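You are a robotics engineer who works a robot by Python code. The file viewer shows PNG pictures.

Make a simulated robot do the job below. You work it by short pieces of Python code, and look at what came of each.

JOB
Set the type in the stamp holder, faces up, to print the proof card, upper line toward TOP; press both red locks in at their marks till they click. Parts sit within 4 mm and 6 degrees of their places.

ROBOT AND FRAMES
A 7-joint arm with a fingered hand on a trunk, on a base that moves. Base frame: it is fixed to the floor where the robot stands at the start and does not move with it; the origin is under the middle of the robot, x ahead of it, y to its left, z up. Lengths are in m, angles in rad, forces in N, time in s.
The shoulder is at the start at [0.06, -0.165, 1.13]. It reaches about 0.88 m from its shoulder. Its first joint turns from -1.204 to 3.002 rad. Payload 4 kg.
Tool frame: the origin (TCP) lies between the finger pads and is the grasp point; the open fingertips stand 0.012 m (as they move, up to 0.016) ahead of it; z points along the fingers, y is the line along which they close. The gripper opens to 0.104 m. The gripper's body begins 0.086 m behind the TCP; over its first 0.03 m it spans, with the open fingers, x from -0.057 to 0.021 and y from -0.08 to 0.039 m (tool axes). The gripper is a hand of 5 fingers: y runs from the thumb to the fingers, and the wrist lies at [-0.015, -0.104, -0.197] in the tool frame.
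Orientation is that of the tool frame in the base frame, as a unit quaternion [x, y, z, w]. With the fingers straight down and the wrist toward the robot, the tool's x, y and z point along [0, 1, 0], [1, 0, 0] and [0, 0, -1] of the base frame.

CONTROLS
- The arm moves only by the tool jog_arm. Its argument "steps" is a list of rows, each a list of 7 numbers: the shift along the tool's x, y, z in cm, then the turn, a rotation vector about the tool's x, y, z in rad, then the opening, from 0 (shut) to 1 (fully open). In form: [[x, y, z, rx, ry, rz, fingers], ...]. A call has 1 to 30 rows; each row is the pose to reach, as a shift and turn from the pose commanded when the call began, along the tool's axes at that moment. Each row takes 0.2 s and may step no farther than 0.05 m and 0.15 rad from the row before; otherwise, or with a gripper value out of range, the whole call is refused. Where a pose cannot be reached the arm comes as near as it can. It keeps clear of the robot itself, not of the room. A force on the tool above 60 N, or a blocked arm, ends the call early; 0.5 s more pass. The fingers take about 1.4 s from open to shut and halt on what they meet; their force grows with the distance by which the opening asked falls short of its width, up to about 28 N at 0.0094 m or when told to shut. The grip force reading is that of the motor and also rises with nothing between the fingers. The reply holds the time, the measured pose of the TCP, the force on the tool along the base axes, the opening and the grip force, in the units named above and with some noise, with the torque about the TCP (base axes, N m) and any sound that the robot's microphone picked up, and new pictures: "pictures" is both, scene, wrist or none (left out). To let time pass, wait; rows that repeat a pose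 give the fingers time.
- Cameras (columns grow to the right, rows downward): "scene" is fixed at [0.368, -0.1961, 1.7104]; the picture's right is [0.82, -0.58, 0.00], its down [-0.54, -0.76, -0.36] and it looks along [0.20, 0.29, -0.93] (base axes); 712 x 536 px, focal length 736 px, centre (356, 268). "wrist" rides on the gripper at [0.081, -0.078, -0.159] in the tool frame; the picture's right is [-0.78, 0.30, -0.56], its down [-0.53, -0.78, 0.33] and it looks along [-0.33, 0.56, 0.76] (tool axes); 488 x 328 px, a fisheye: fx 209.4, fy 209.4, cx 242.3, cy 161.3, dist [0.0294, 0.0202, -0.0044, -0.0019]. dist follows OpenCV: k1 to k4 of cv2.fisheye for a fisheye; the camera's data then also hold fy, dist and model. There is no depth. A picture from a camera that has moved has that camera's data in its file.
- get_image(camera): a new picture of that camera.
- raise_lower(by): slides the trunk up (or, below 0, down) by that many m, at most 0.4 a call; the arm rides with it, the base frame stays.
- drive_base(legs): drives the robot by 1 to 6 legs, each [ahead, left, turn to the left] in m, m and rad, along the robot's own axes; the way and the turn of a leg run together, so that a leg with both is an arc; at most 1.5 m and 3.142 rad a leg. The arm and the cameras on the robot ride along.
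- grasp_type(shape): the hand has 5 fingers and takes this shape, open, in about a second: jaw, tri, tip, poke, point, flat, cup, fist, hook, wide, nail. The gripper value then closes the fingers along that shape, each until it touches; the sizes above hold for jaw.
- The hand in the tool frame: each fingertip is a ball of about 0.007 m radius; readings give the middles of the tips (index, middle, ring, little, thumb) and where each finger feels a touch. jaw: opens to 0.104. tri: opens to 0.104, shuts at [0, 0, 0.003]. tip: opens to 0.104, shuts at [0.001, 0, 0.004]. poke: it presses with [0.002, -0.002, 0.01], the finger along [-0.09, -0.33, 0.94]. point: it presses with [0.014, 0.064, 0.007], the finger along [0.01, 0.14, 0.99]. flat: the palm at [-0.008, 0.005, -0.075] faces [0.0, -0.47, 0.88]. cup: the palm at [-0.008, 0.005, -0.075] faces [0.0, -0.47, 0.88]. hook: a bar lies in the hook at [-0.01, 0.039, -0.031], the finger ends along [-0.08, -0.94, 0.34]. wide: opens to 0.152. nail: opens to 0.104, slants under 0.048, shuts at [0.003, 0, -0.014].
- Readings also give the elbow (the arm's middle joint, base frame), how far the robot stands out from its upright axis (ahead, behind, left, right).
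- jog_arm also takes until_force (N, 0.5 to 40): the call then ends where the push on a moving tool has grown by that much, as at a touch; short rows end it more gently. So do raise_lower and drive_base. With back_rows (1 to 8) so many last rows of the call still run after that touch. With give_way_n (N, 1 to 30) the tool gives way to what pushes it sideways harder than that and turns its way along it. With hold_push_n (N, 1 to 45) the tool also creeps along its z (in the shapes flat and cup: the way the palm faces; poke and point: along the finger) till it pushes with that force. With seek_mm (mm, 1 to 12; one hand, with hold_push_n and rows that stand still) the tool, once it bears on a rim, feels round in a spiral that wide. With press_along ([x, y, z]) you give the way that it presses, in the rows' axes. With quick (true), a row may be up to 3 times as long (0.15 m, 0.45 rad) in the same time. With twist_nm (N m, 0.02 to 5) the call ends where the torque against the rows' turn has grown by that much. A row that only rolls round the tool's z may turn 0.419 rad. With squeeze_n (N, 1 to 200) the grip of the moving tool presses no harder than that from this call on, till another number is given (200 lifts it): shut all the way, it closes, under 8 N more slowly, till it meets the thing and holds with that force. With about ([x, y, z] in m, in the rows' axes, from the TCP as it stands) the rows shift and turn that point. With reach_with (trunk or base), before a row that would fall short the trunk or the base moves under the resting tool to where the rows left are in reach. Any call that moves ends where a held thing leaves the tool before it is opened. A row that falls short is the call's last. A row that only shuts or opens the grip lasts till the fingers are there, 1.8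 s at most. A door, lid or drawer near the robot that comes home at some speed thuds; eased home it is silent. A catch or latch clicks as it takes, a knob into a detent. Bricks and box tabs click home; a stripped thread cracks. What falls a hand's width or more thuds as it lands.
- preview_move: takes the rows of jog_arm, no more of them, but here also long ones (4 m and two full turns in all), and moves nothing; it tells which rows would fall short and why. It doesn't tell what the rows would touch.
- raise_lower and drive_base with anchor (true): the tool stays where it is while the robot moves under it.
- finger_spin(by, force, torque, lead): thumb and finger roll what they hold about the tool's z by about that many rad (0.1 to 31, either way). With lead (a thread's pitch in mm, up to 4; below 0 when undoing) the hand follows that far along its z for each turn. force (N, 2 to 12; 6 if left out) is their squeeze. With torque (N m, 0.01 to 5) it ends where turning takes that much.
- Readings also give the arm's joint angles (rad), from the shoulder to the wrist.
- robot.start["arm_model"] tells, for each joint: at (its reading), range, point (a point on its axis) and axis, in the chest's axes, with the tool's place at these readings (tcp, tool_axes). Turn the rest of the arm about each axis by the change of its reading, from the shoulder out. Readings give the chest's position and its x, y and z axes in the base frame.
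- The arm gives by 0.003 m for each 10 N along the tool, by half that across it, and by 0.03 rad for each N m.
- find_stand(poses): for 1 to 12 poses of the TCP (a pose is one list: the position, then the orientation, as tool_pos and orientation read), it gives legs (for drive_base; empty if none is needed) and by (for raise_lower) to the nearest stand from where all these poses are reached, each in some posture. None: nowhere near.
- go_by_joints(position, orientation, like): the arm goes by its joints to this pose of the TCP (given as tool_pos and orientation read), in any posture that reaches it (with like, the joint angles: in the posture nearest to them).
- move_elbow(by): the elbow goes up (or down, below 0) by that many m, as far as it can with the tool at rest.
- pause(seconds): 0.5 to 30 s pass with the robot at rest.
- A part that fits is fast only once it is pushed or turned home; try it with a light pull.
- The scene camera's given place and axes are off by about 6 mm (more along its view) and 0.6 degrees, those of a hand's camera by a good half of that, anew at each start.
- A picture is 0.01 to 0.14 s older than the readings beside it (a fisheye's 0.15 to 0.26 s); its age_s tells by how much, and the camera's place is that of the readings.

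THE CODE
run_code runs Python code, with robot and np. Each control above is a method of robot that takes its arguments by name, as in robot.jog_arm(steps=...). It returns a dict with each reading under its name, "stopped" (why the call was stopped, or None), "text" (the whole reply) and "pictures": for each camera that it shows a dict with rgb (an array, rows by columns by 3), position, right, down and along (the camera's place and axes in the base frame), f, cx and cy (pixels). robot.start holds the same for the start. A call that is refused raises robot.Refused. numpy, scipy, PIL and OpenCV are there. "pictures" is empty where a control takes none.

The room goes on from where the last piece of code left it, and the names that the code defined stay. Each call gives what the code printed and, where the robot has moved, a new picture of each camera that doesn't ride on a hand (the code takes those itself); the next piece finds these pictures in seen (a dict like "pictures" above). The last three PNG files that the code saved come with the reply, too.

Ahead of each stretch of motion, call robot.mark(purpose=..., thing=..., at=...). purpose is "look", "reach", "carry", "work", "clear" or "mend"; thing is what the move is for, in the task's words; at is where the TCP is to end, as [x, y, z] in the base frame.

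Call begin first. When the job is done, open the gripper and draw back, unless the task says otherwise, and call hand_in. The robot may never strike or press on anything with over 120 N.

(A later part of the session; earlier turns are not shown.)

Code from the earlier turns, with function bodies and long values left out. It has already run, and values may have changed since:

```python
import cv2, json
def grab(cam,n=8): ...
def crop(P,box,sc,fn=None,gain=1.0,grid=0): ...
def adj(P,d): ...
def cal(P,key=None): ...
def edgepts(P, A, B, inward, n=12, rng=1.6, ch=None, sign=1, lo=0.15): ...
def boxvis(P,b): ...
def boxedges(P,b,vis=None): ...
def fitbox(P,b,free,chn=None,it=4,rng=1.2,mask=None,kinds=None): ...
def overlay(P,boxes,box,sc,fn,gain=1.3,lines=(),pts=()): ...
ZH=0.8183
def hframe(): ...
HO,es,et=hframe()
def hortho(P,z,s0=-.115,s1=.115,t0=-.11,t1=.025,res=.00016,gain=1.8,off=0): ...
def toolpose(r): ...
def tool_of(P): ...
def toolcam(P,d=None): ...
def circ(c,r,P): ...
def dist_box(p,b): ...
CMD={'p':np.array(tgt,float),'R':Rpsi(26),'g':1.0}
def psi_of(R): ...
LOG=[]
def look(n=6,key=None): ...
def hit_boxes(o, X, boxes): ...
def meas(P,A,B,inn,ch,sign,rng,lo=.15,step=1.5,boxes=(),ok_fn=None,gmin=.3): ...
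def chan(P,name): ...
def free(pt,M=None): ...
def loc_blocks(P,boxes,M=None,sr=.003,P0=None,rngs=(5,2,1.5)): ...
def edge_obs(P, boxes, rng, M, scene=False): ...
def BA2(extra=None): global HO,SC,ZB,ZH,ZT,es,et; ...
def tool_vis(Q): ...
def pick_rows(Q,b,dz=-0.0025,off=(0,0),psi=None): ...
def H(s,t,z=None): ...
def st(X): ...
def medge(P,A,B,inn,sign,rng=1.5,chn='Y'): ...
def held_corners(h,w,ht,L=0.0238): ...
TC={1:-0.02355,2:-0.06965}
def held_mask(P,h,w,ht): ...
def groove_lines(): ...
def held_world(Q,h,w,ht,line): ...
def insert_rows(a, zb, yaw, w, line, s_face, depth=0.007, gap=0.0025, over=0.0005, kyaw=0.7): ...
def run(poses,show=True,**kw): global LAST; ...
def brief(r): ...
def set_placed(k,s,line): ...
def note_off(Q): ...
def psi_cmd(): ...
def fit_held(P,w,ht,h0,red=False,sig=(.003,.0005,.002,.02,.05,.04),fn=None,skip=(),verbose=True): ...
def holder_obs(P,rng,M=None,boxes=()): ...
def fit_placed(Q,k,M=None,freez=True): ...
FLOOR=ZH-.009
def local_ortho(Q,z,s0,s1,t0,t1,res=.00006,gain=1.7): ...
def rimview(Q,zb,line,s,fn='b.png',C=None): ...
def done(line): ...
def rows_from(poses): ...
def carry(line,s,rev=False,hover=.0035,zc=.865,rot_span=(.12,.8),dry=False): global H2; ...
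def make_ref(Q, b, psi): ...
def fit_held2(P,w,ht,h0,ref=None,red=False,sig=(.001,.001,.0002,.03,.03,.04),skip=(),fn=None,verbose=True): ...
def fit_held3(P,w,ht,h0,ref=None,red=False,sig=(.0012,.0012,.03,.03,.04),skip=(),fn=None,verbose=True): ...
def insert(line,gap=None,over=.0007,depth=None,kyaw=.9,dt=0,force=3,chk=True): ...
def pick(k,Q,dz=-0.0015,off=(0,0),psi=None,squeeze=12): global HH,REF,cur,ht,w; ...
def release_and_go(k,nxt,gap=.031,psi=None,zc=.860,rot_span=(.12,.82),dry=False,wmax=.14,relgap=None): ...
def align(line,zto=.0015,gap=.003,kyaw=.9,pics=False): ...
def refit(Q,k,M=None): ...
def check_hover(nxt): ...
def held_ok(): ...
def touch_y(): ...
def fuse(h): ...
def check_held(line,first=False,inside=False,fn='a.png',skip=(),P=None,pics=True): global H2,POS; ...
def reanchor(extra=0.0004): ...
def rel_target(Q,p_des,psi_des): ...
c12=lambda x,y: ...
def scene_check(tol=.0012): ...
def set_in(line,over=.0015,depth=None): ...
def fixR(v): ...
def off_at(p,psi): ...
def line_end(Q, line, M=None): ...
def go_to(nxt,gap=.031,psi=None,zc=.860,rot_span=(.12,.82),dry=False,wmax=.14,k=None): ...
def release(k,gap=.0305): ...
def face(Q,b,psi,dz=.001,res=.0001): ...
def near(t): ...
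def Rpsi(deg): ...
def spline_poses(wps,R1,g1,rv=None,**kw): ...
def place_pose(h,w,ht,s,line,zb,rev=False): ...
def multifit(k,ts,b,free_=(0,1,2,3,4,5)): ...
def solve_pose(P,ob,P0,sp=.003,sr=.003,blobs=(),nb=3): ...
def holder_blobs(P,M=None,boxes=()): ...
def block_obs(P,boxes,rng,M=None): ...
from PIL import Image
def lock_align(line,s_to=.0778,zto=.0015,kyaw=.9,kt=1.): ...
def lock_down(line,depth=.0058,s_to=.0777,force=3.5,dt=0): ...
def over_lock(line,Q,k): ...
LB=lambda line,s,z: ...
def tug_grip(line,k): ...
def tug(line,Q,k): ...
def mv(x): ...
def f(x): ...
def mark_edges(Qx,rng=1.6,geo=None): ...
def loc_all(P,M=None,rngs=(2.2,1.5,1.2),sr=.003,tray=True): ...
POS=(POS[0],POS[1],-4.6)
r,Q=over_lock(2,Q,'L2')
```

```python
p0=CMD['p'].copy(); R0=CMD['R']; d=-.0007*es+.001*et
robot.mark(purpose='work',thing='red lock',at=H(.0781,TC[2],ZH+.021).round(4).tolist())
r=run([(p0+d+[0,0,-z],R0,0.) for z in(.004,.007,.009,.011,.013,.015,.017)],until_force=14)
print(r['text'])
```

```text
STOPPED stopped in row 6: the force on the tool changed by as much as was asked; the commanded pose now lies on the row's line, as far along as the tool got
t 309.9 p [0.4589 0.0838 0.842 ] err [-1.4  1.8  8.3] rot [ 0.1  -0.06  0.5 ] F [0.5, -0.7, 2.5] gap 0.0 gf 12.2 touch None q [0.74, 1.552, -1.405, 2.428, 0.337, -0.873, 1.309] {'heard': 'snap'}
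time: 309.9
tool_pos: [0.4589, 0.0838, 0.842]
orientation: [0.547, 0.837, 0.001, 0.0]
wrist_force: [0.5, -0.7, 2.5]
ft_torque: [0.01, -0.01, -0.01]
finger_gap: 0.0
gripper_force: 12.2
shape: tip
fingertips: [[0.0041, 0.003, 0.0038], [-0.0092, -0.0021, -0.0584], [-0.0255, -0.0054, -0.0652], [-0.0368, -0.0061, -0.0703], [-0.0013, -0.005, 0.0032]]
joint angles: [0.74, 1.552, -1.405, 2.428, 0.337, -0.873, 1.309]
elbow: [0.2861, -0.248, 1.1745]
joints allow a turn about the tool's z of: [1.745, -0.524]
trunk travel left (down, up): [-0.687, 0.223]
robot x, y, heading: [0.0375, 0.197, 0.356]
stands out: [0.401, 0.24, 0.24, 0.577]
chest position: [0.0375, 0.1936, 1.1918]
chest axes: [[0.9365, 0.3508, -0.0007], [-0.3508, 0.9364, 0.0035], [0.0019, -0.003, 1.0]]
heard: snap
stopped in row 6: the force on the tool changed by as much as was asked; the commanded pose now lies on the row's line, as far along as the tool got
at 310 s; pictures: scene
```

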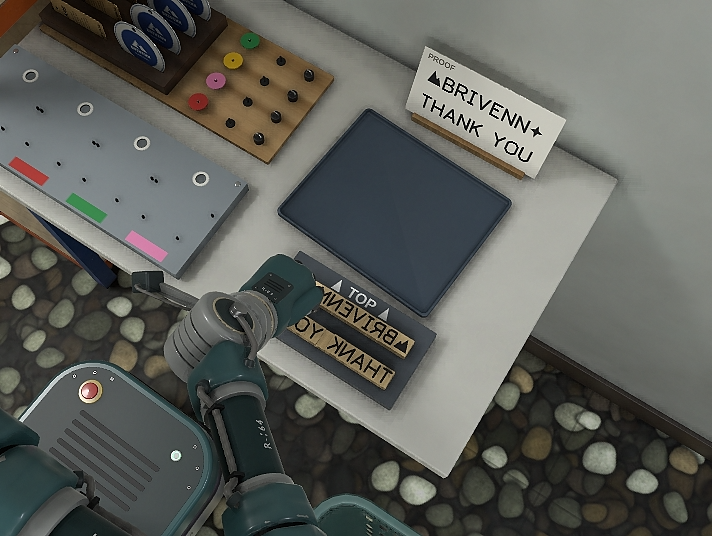

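```python
CMD['p'][2]=.8382
Q=tug_grip(2,'L2')
overlay(Q,[LB(2,.0779,FLOOR+.0198)],(190,150,280,230),10,'b.png',1.6,lines=groove_lines())
p,R=tool_vis(Q)
if abs(p[2]-ZH-.0255)<.003 and abs(st(p)[0]-.078)<.003 and abs(st(p)[1]-TC[2])<.003:
    Q=tug(2,Q,'L2')
```

```text
t 311.0 p [0.4583 0.0843 0.8457] err [-2.   2.3  3.5] rot [ 0.1  -0.06  0.5 ] F [-0.3, -1.2, 0.2] gap 0.0321 gf 0.1 touch None q [0.744, 1.559, -1.4, 2.438, 0.349, -0.878, 1.304] {}
loc [-0.62 -0.74  1.95] [-4.14  0.13  1.38] bias [ 0.11 -0.15 -0.13] res 0.07 marks [0.01, -0.01, 0.12, 0.28, 0.1, 0.09, 0.22, 0.18] blobs [[0.05, -0.12]]
tool s,t,z [ 78.32 -69.55] 25.86 vis-cmd [-0.2  3.5  1.9]
t 313.0 p [0.4584 0.0849 0.8328] err [-1.5  2.8  4.2] rot [ 0.19 -0.13  0.5 ] F [0.5, 0.8, 0.5] gap 0.0192 gf 4.7 touch [[0.0001, 0.0115, 0.0035], [-0.0004, -0.012, 0.0033]] q [0.719, 1.538, -1.417, 2.416, 0.293, -0.867, 1.333] {}
STOPPED stopped in row 3: the force on the tool changed by as much as was asked; the commanded pose now lies on the row's line, as far along as the tool got
t 314.0 p [0.4586 0.0848 0.833 ] err [-1.3  2.7  2.1] rot [ 0.1  -0.06  0.5 ] F [0.7, 1.1, -0.8] gap 0.0201 gf 4.5 touch [[0.0004, 0.0111, 0.0039], [-0.0007, -0.0118, 0.0025]] q [0.719, 1.539, -1.415, 2.414, 0.298, -0.867, 1.332] {}
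rose 0.2
time: 314.0
tool_pos: [0.4586, 0.0848, 0.833]
orientation: [0.547, 0.837, 0.001, 0.0]
wrist_force: [0.7, 1.1, -0.8]
ft_torque: [0.03, 0.02, -0.01]
finger_gap: 0.0201
gripper_force: 4.5
shape: tip
fingertips: [[-0.0002, 0.0172, 0.0045], [-0.0076, -0.0032, -0.0562], [-0.0253, -0.0056, -0.0629], [-0.0355, -0.0071, -0.0691], [0.0001, -0.0174, 0.0032]]
touch: [[0.0004, 0.0111, 0.0039], -, -, -, [-0.0007, -0.0118, 0.0025]]
joint angles: [0.719, 1.539, -1.415, 2.414, 0.298, -0.867, 1.332]
elbow: [0.2893, -0.2469, 1.1695]
joints allow a turn about the tool's z of: [1.745, -0.524]
trunk travel left (down, up): [-0.687, 0.223]
robot x, y, heading: [0.0375, 0.197, 0.356]
stands out: [0.4, 0.24, 0.24, 0.576]
chest position: [0.038, 0.1939, 1.1919]
chest axes: [[0.9365, 0.3508, -0.0012], [-0.3508, 0.9364, 0.0034], [0.0023, -0.0027, 1.0]]
stopped in row 3: the force on the tool changed by as much as was asked; the commanded pose now lies on the row's line, as far along as the tool got
loc [-0.89 -0.94  0.78] [-1.12 -0.87  3.22] bias [ 0.09 -0.15 -0.11] res 0.1 marks [-0.11, -0.01, 0.22, 0.18, 0.09, 0.08, 0.19, 0.19] blobs [[-0.07, -0.17]]
tool s,t,z [ 78.46 -69.65] 12.63 vis-cmd [ 0.   3.4 -0.1]
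at 314 s; pictures: scene, b.png, a.png
```

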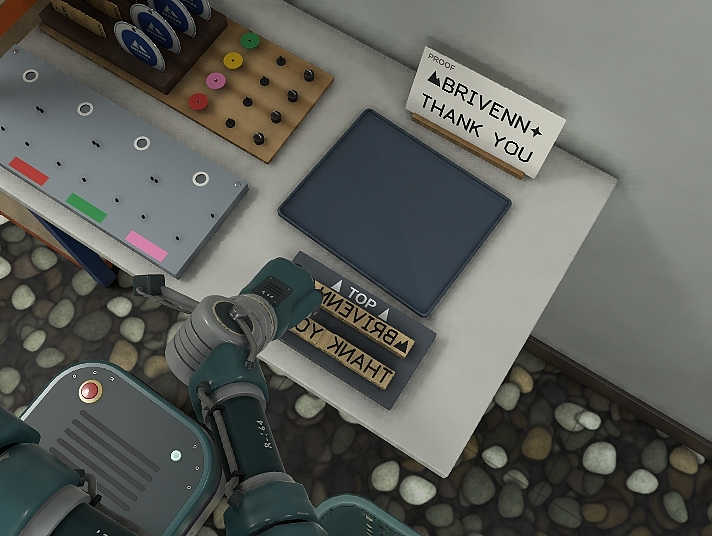

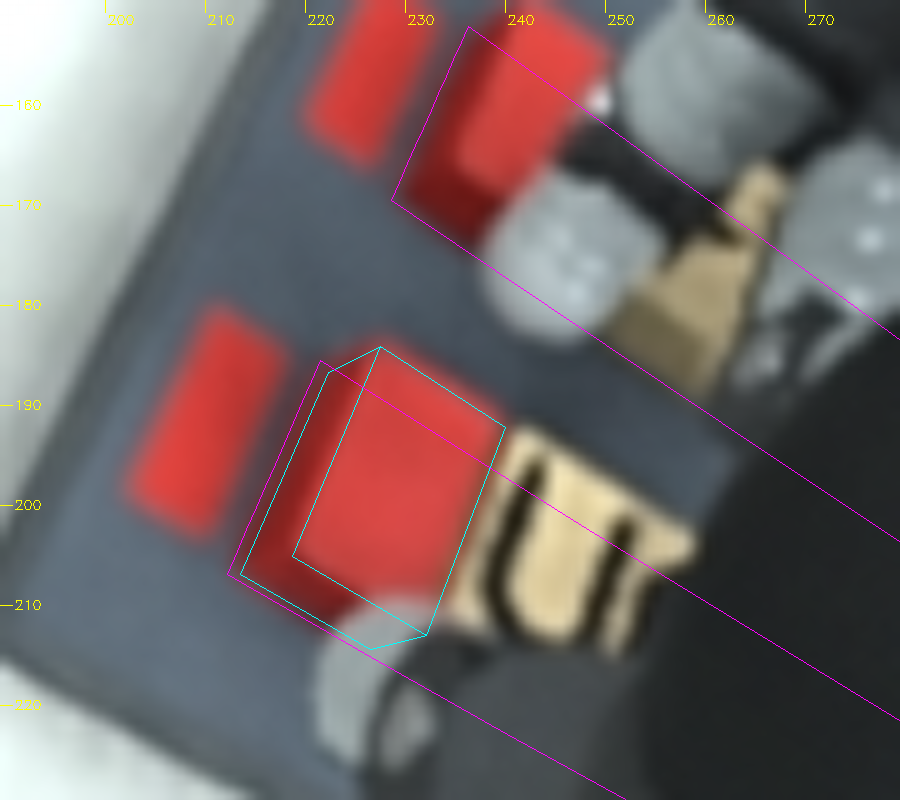

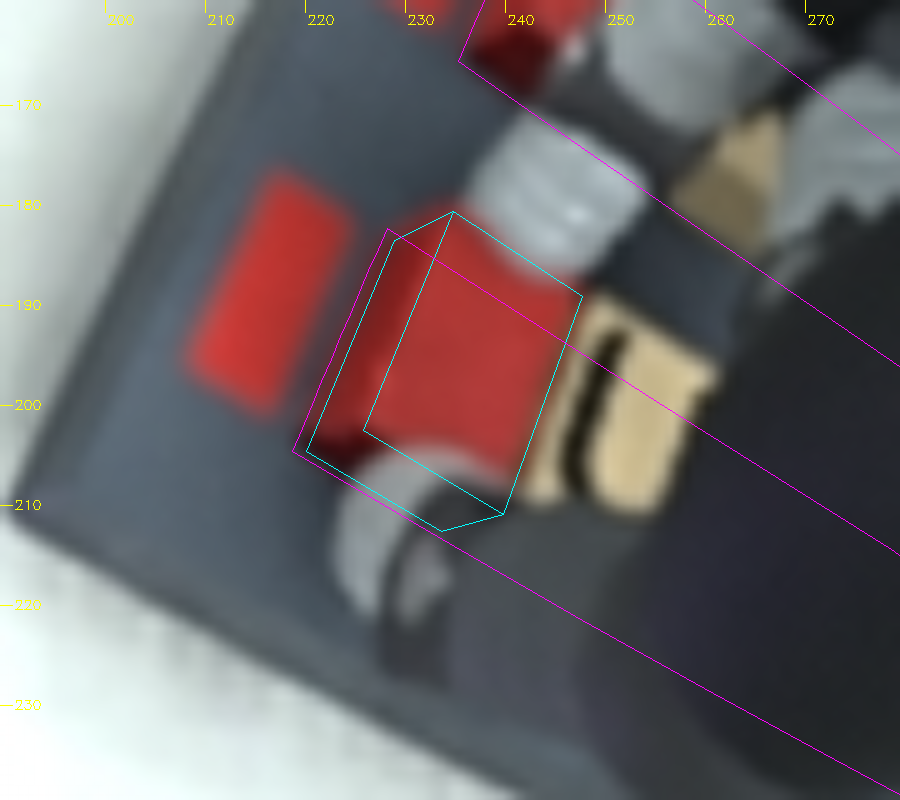

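```python
CMD['p'][2]-=.0015
p0=CMD['p'].copy(); R0=CMD['R']; g0=CMD['g']
end=np.array([.47,.19,.96])
CMD['g']=.031/.104
ps=spline_poses([p0+[0,0,.03],p0+[.004,.03,.08],end],R0,1.0,g_span=(.25,.95),start_step=.008,end_step=.006)
# opening is spread over the way
n_=len(ps); print(n_,[round(x[2],2) for x in ps],[round(x[0][2],3) for x in ps])
pv=robot.preview_move(steps=rows_from(ps))['text'].split('\nfingertips')[0]; print(pv)
CMD['g']=g0
if pv.startswith('every row'):
    robot.mark(purpose='clear',thing='red lock',at=end.tolist())
    run([(p0,R0,.031/.104)],show=False)
    r=run(ps+[ps[-1]])
    print([l for t_ in LOG[-4:] for l in t_.split('\n') if 'heard' in l])
```

```text
8 [np.float64(0.3), np.float64(0.3), np.float64(0.43), np.float64(0.61), np.float64(0.78), np.float64(0.91), np.float64(1.0), 1.0] [np.float64(0.843), np.float64(0.867), np.float64(0.895), np.float64(0.919), np.float64(0.938), np.float64(0.95), np.float64(0.957), np.float64(0.96)]
would fall short: row 4, 5, 6, 7, 8 (row 4: joint 4 at its end (1 is at the shoulder); short by 0.034 m and 0.0 rad; another posture of the arm reaches the last pose; with reach_with the robot looks for a place from which the rows are in reach)
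at 314 s; pictures: scene
```

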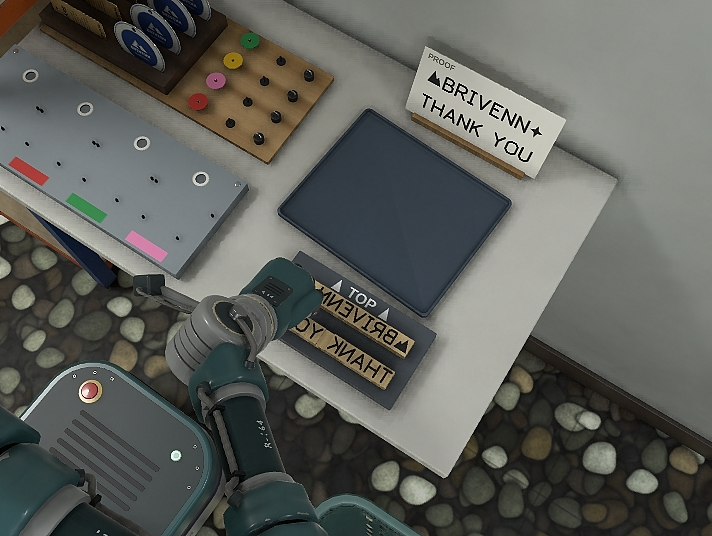

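```python
g1=.031/.104
ps=[(p0+[0,0,.009],R0,g1),(p0+[0,0,.024],R0,g1),(p0+[0.001,.003,.037],R0,.5),(p0+[.002,.006,.047],R0,.75),(p0+[.003,.009,.055],R0,1.)]
pv=robot.preview_move(steps=rows_from(ps))['text'].split('\nfingertips')[0]; print(pv)
if pv.startswith('every row'):
    robot.mark(purpose='clear',thing='red lock',at=(ps[-1][0]+[0,0,.13]).round(4).tolist())
    run([(p0,R0,g1)],show=False)
    r=run(ps)
    r=robot.raise_lower(by=.13); LAST=r; LOG.append(r['text']); CMD['p']=CMD['p']+[0,0,.13]; print(r['text'])
    print([l for t_ in LOG[-4:] for l in t_.split('\n') if 'heard' in l])
    Sx=cal(grab('scene',12))
    im=hortho(Sx,.8301,gain=1.4); Image.fromarray(im).save('a.png')
    Image.fromarray(im[:,::-1].copy()).save('b.png')
    P=look(); Image.fromarray(np.clip(P['rgb']*1.2,0,255).astype(np.uint8)).resize((1464,984),Image.LANCZOS).save('w.png')
```

```text
every row is in reach
t 317.0 p [0.4595 0.0923 0.8873] err [-3.4  1.2  2.9] rot [ 0.1  -0.06  0.5 ] F [-0.3, 0.1, 0.2] gap 0.0866 gf 0.0 touch None q [0.805, 1.592, -1.304, 2.506, 0.529, -0.951, 1.218] {}
time: 319.7
tool_pos: [0.4601, 0.0905, 1.0169]
orientation: [0.548, 0.837, 0.001, 0.0]
wrist_force: [-0.4, -0.3, 0.1]
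ft_torque: [0.0, -0.01, 0.01]
finger_gap: 0.0901
gripper_force: 0.0
shape: tip
fingertips: [[0.0004, 0.0579, 0.0016], [-0.0087, -0.0044, -0.0465], [-0.0246, -0.0066, -0.0561], [-0.0362, -0.0089, -0.0609], [-0.0002, -0.0591, 0.0008]]
joint angles: [0.789, 1.592, -1.286, 2.508, 0.531, -0.953, 1.216]
elbow: [0.2802, -0.2491, 1.3171]
trunk travel left (down, up): [-0.817, 0.093]
robot x, y, heading: [0.0375, 0.197, 0.356]
stands out: [0.429, 0.24, 0.24, 0.577]
chest position: [0.0386, 0.1918, 1.3222]
chest axes: [[0.9365, 0.3508, -0.001], [-0.3508, 0.9365, 0.0036], [0.0022, -0.003, 1.0]]
[]
at 333 s; pictures: scene, a.png, b.png, w.png
```

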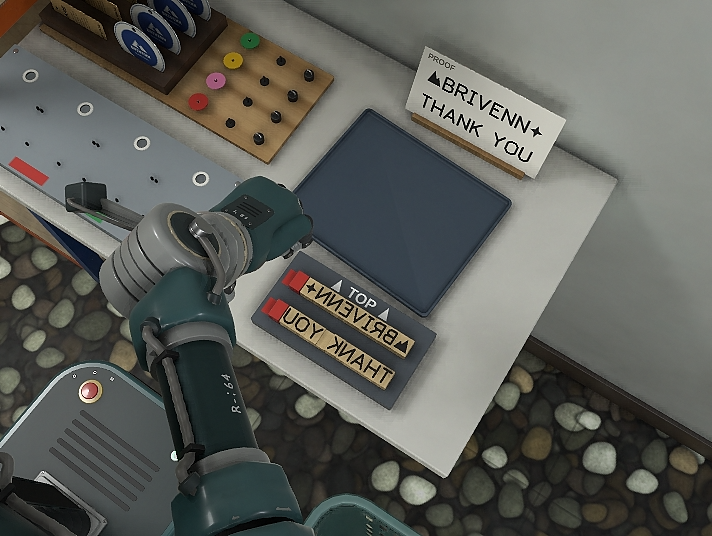

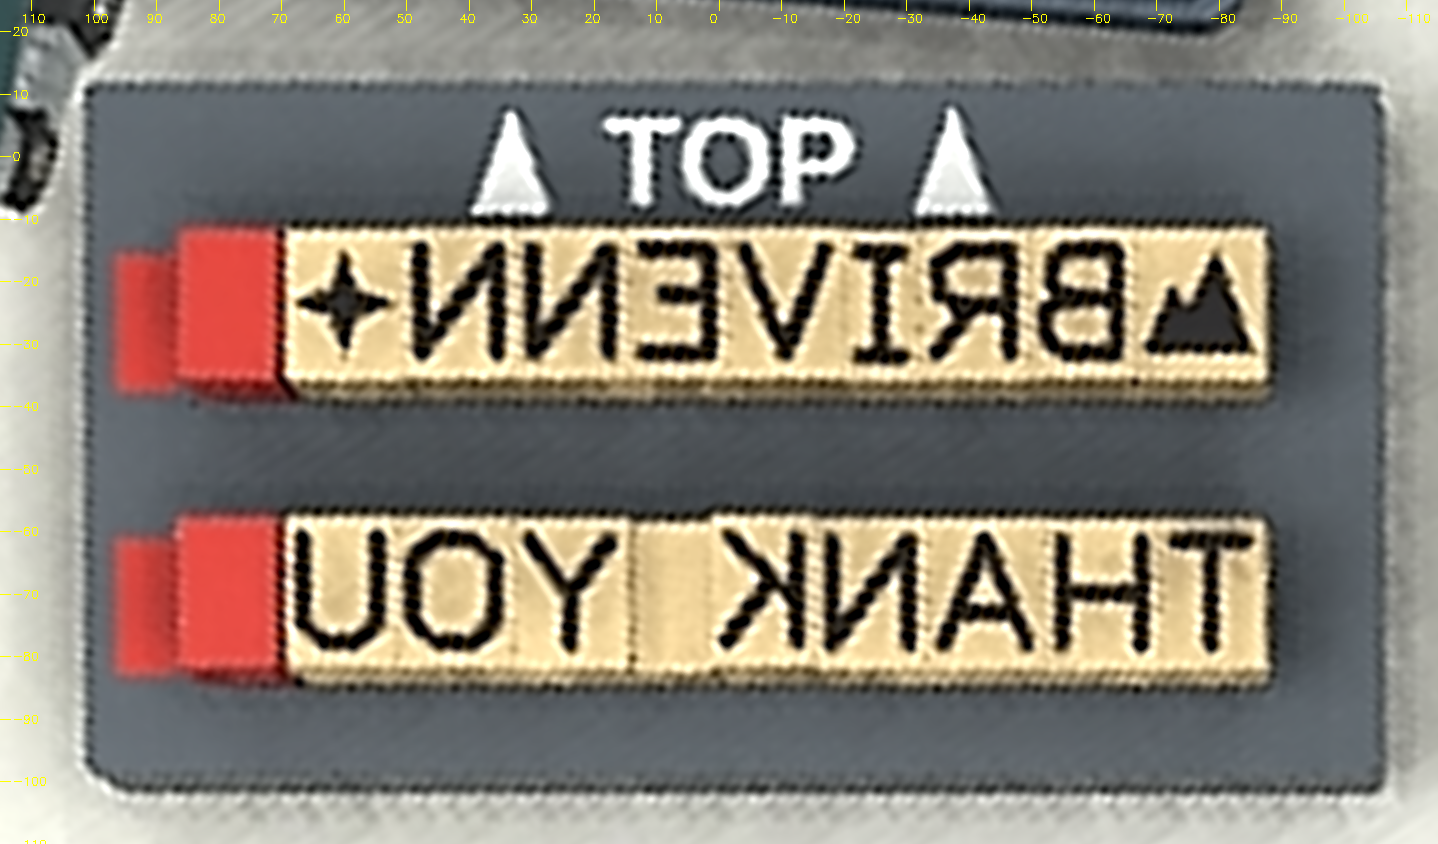

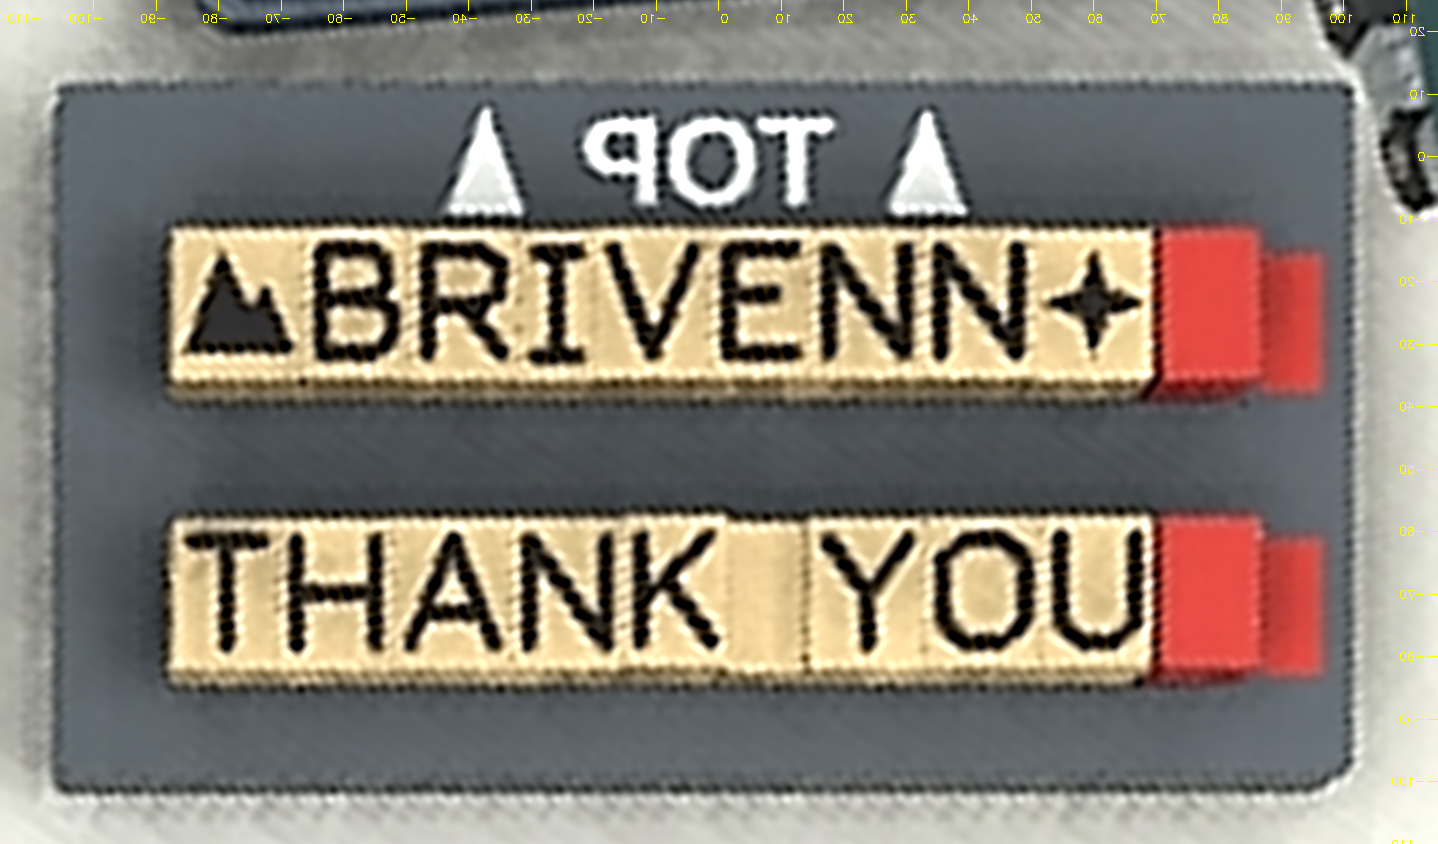

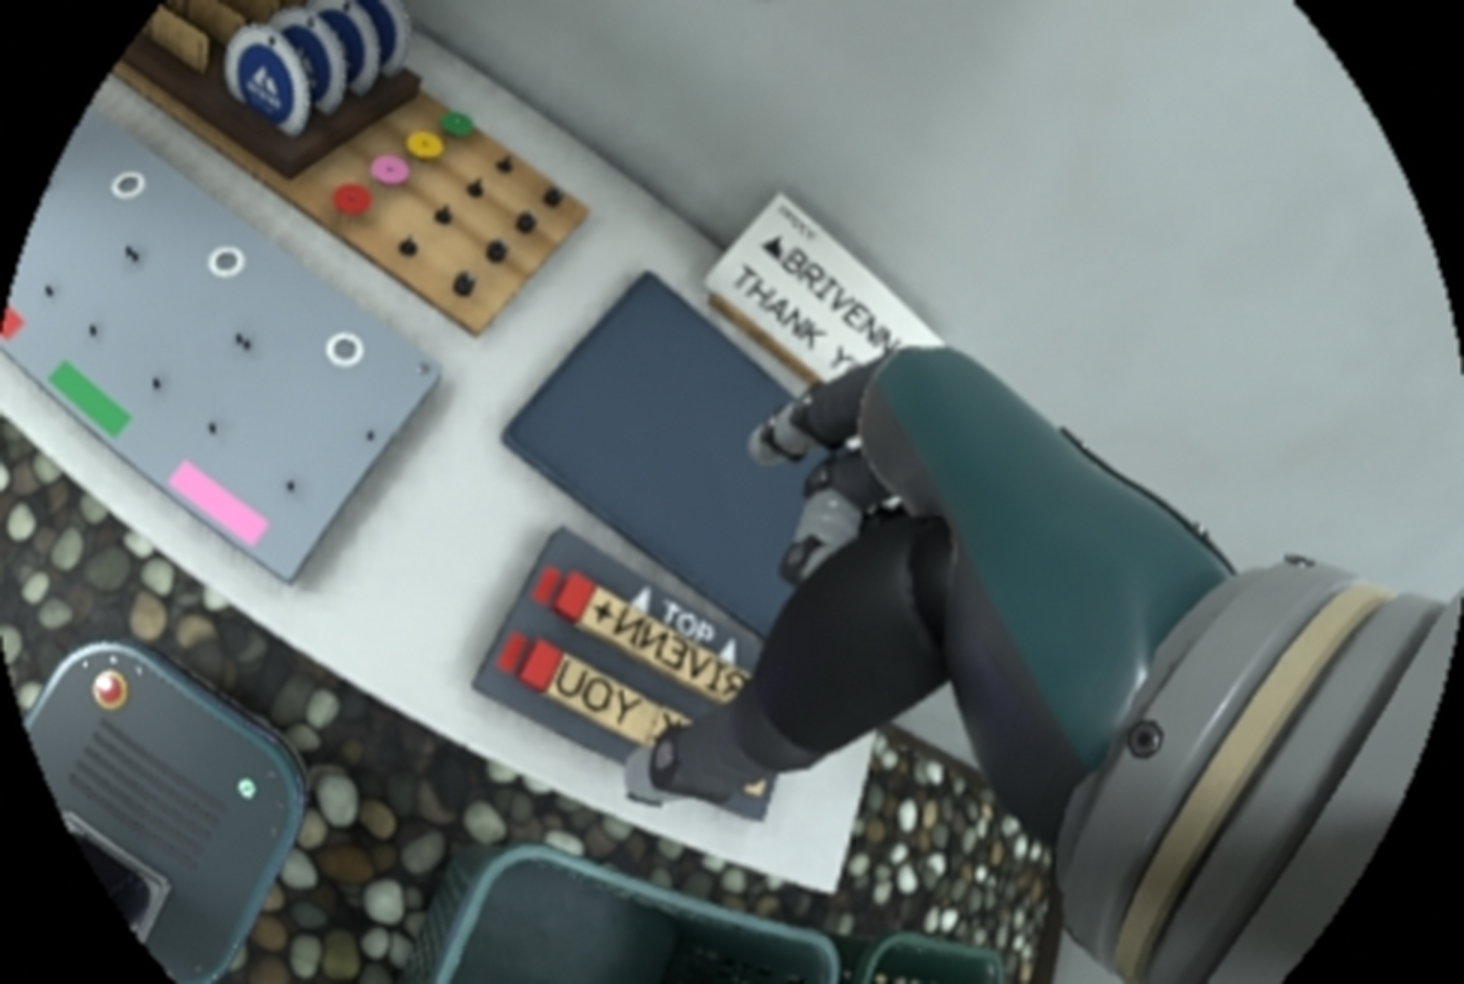

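```python
S0=robot.start['pictures']['scene']['rgb'] if robot.start.get('pictures',{}).get('scene') else None
print(S0 is None, [l for t_ in LOG for l in t_.split('\n') if 'heard' in l])
if S0 is not None:
    A=np.clip(Sx['rgb'],0,255).astype(np.uint8); D=np.clip(abs(cv2.GaussianBlur(A.astype(np.float32),(0,0),1)-cv2.GaussianBlur(S0.astype(np.float32),(0,0),1))*3,0,255).astype(np.uint8)
    Image.fromarray(np.vstack([np.hstack([S0,A]),np.hstack([D,cv2.resize(crop(Sx,(395,35,573,169),4),(712,536))])])).save('a.png')
```

```text
False ['heard: snap', 'heard: snap']
at 333 s; pictures: a.png
```

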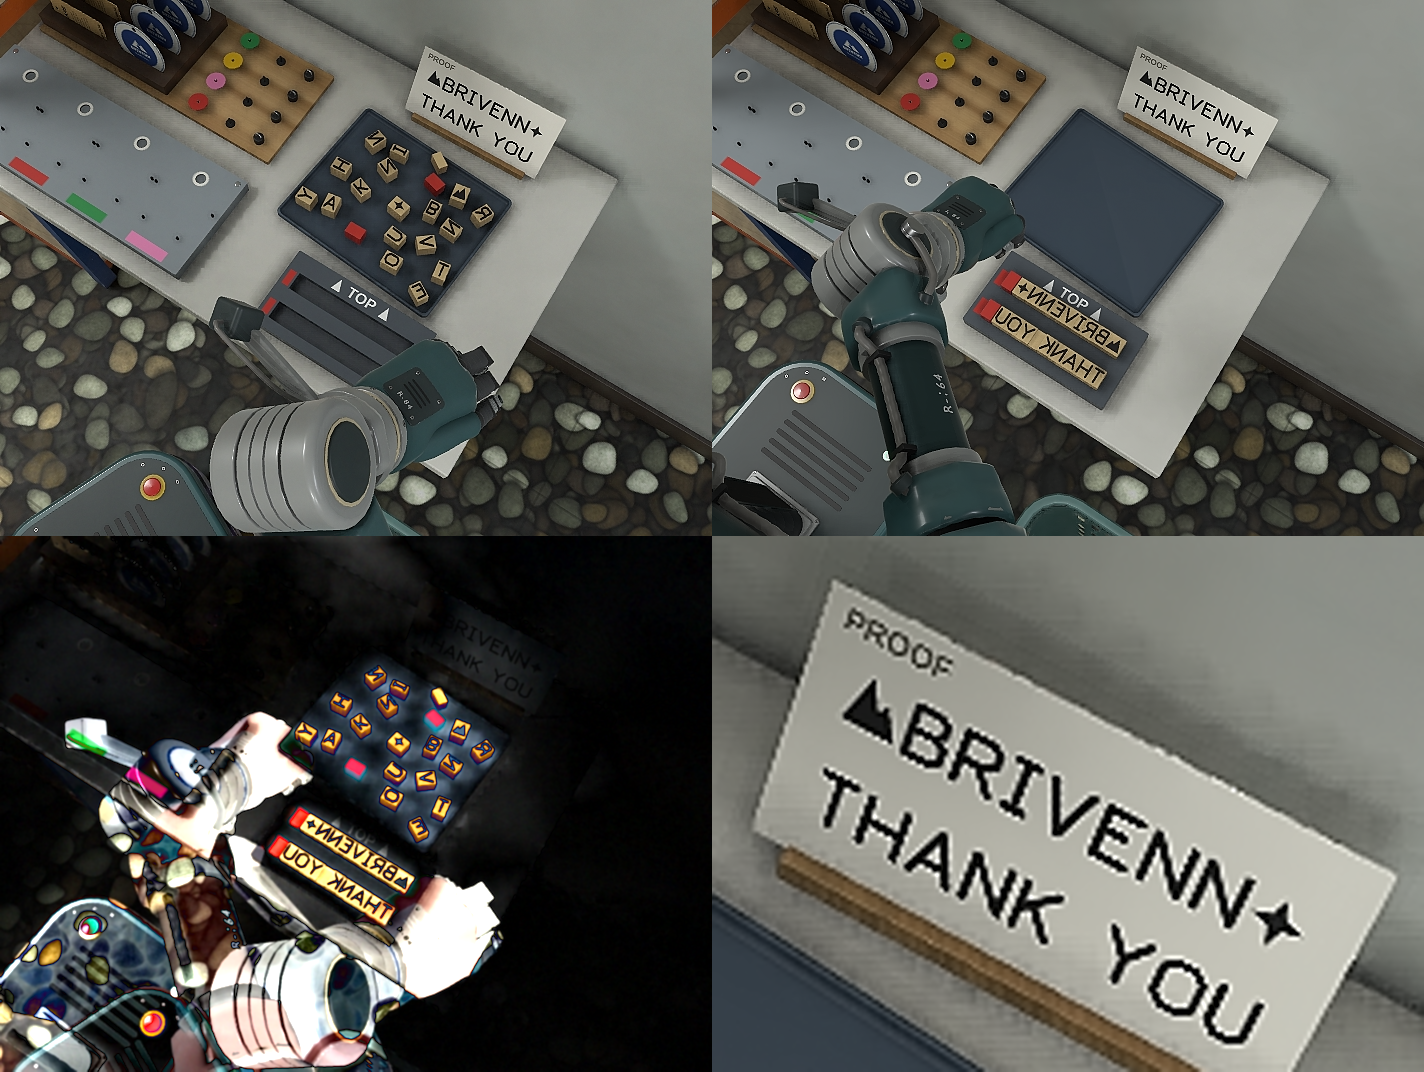

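Request:
hand_in()

```text
Handed in.
```

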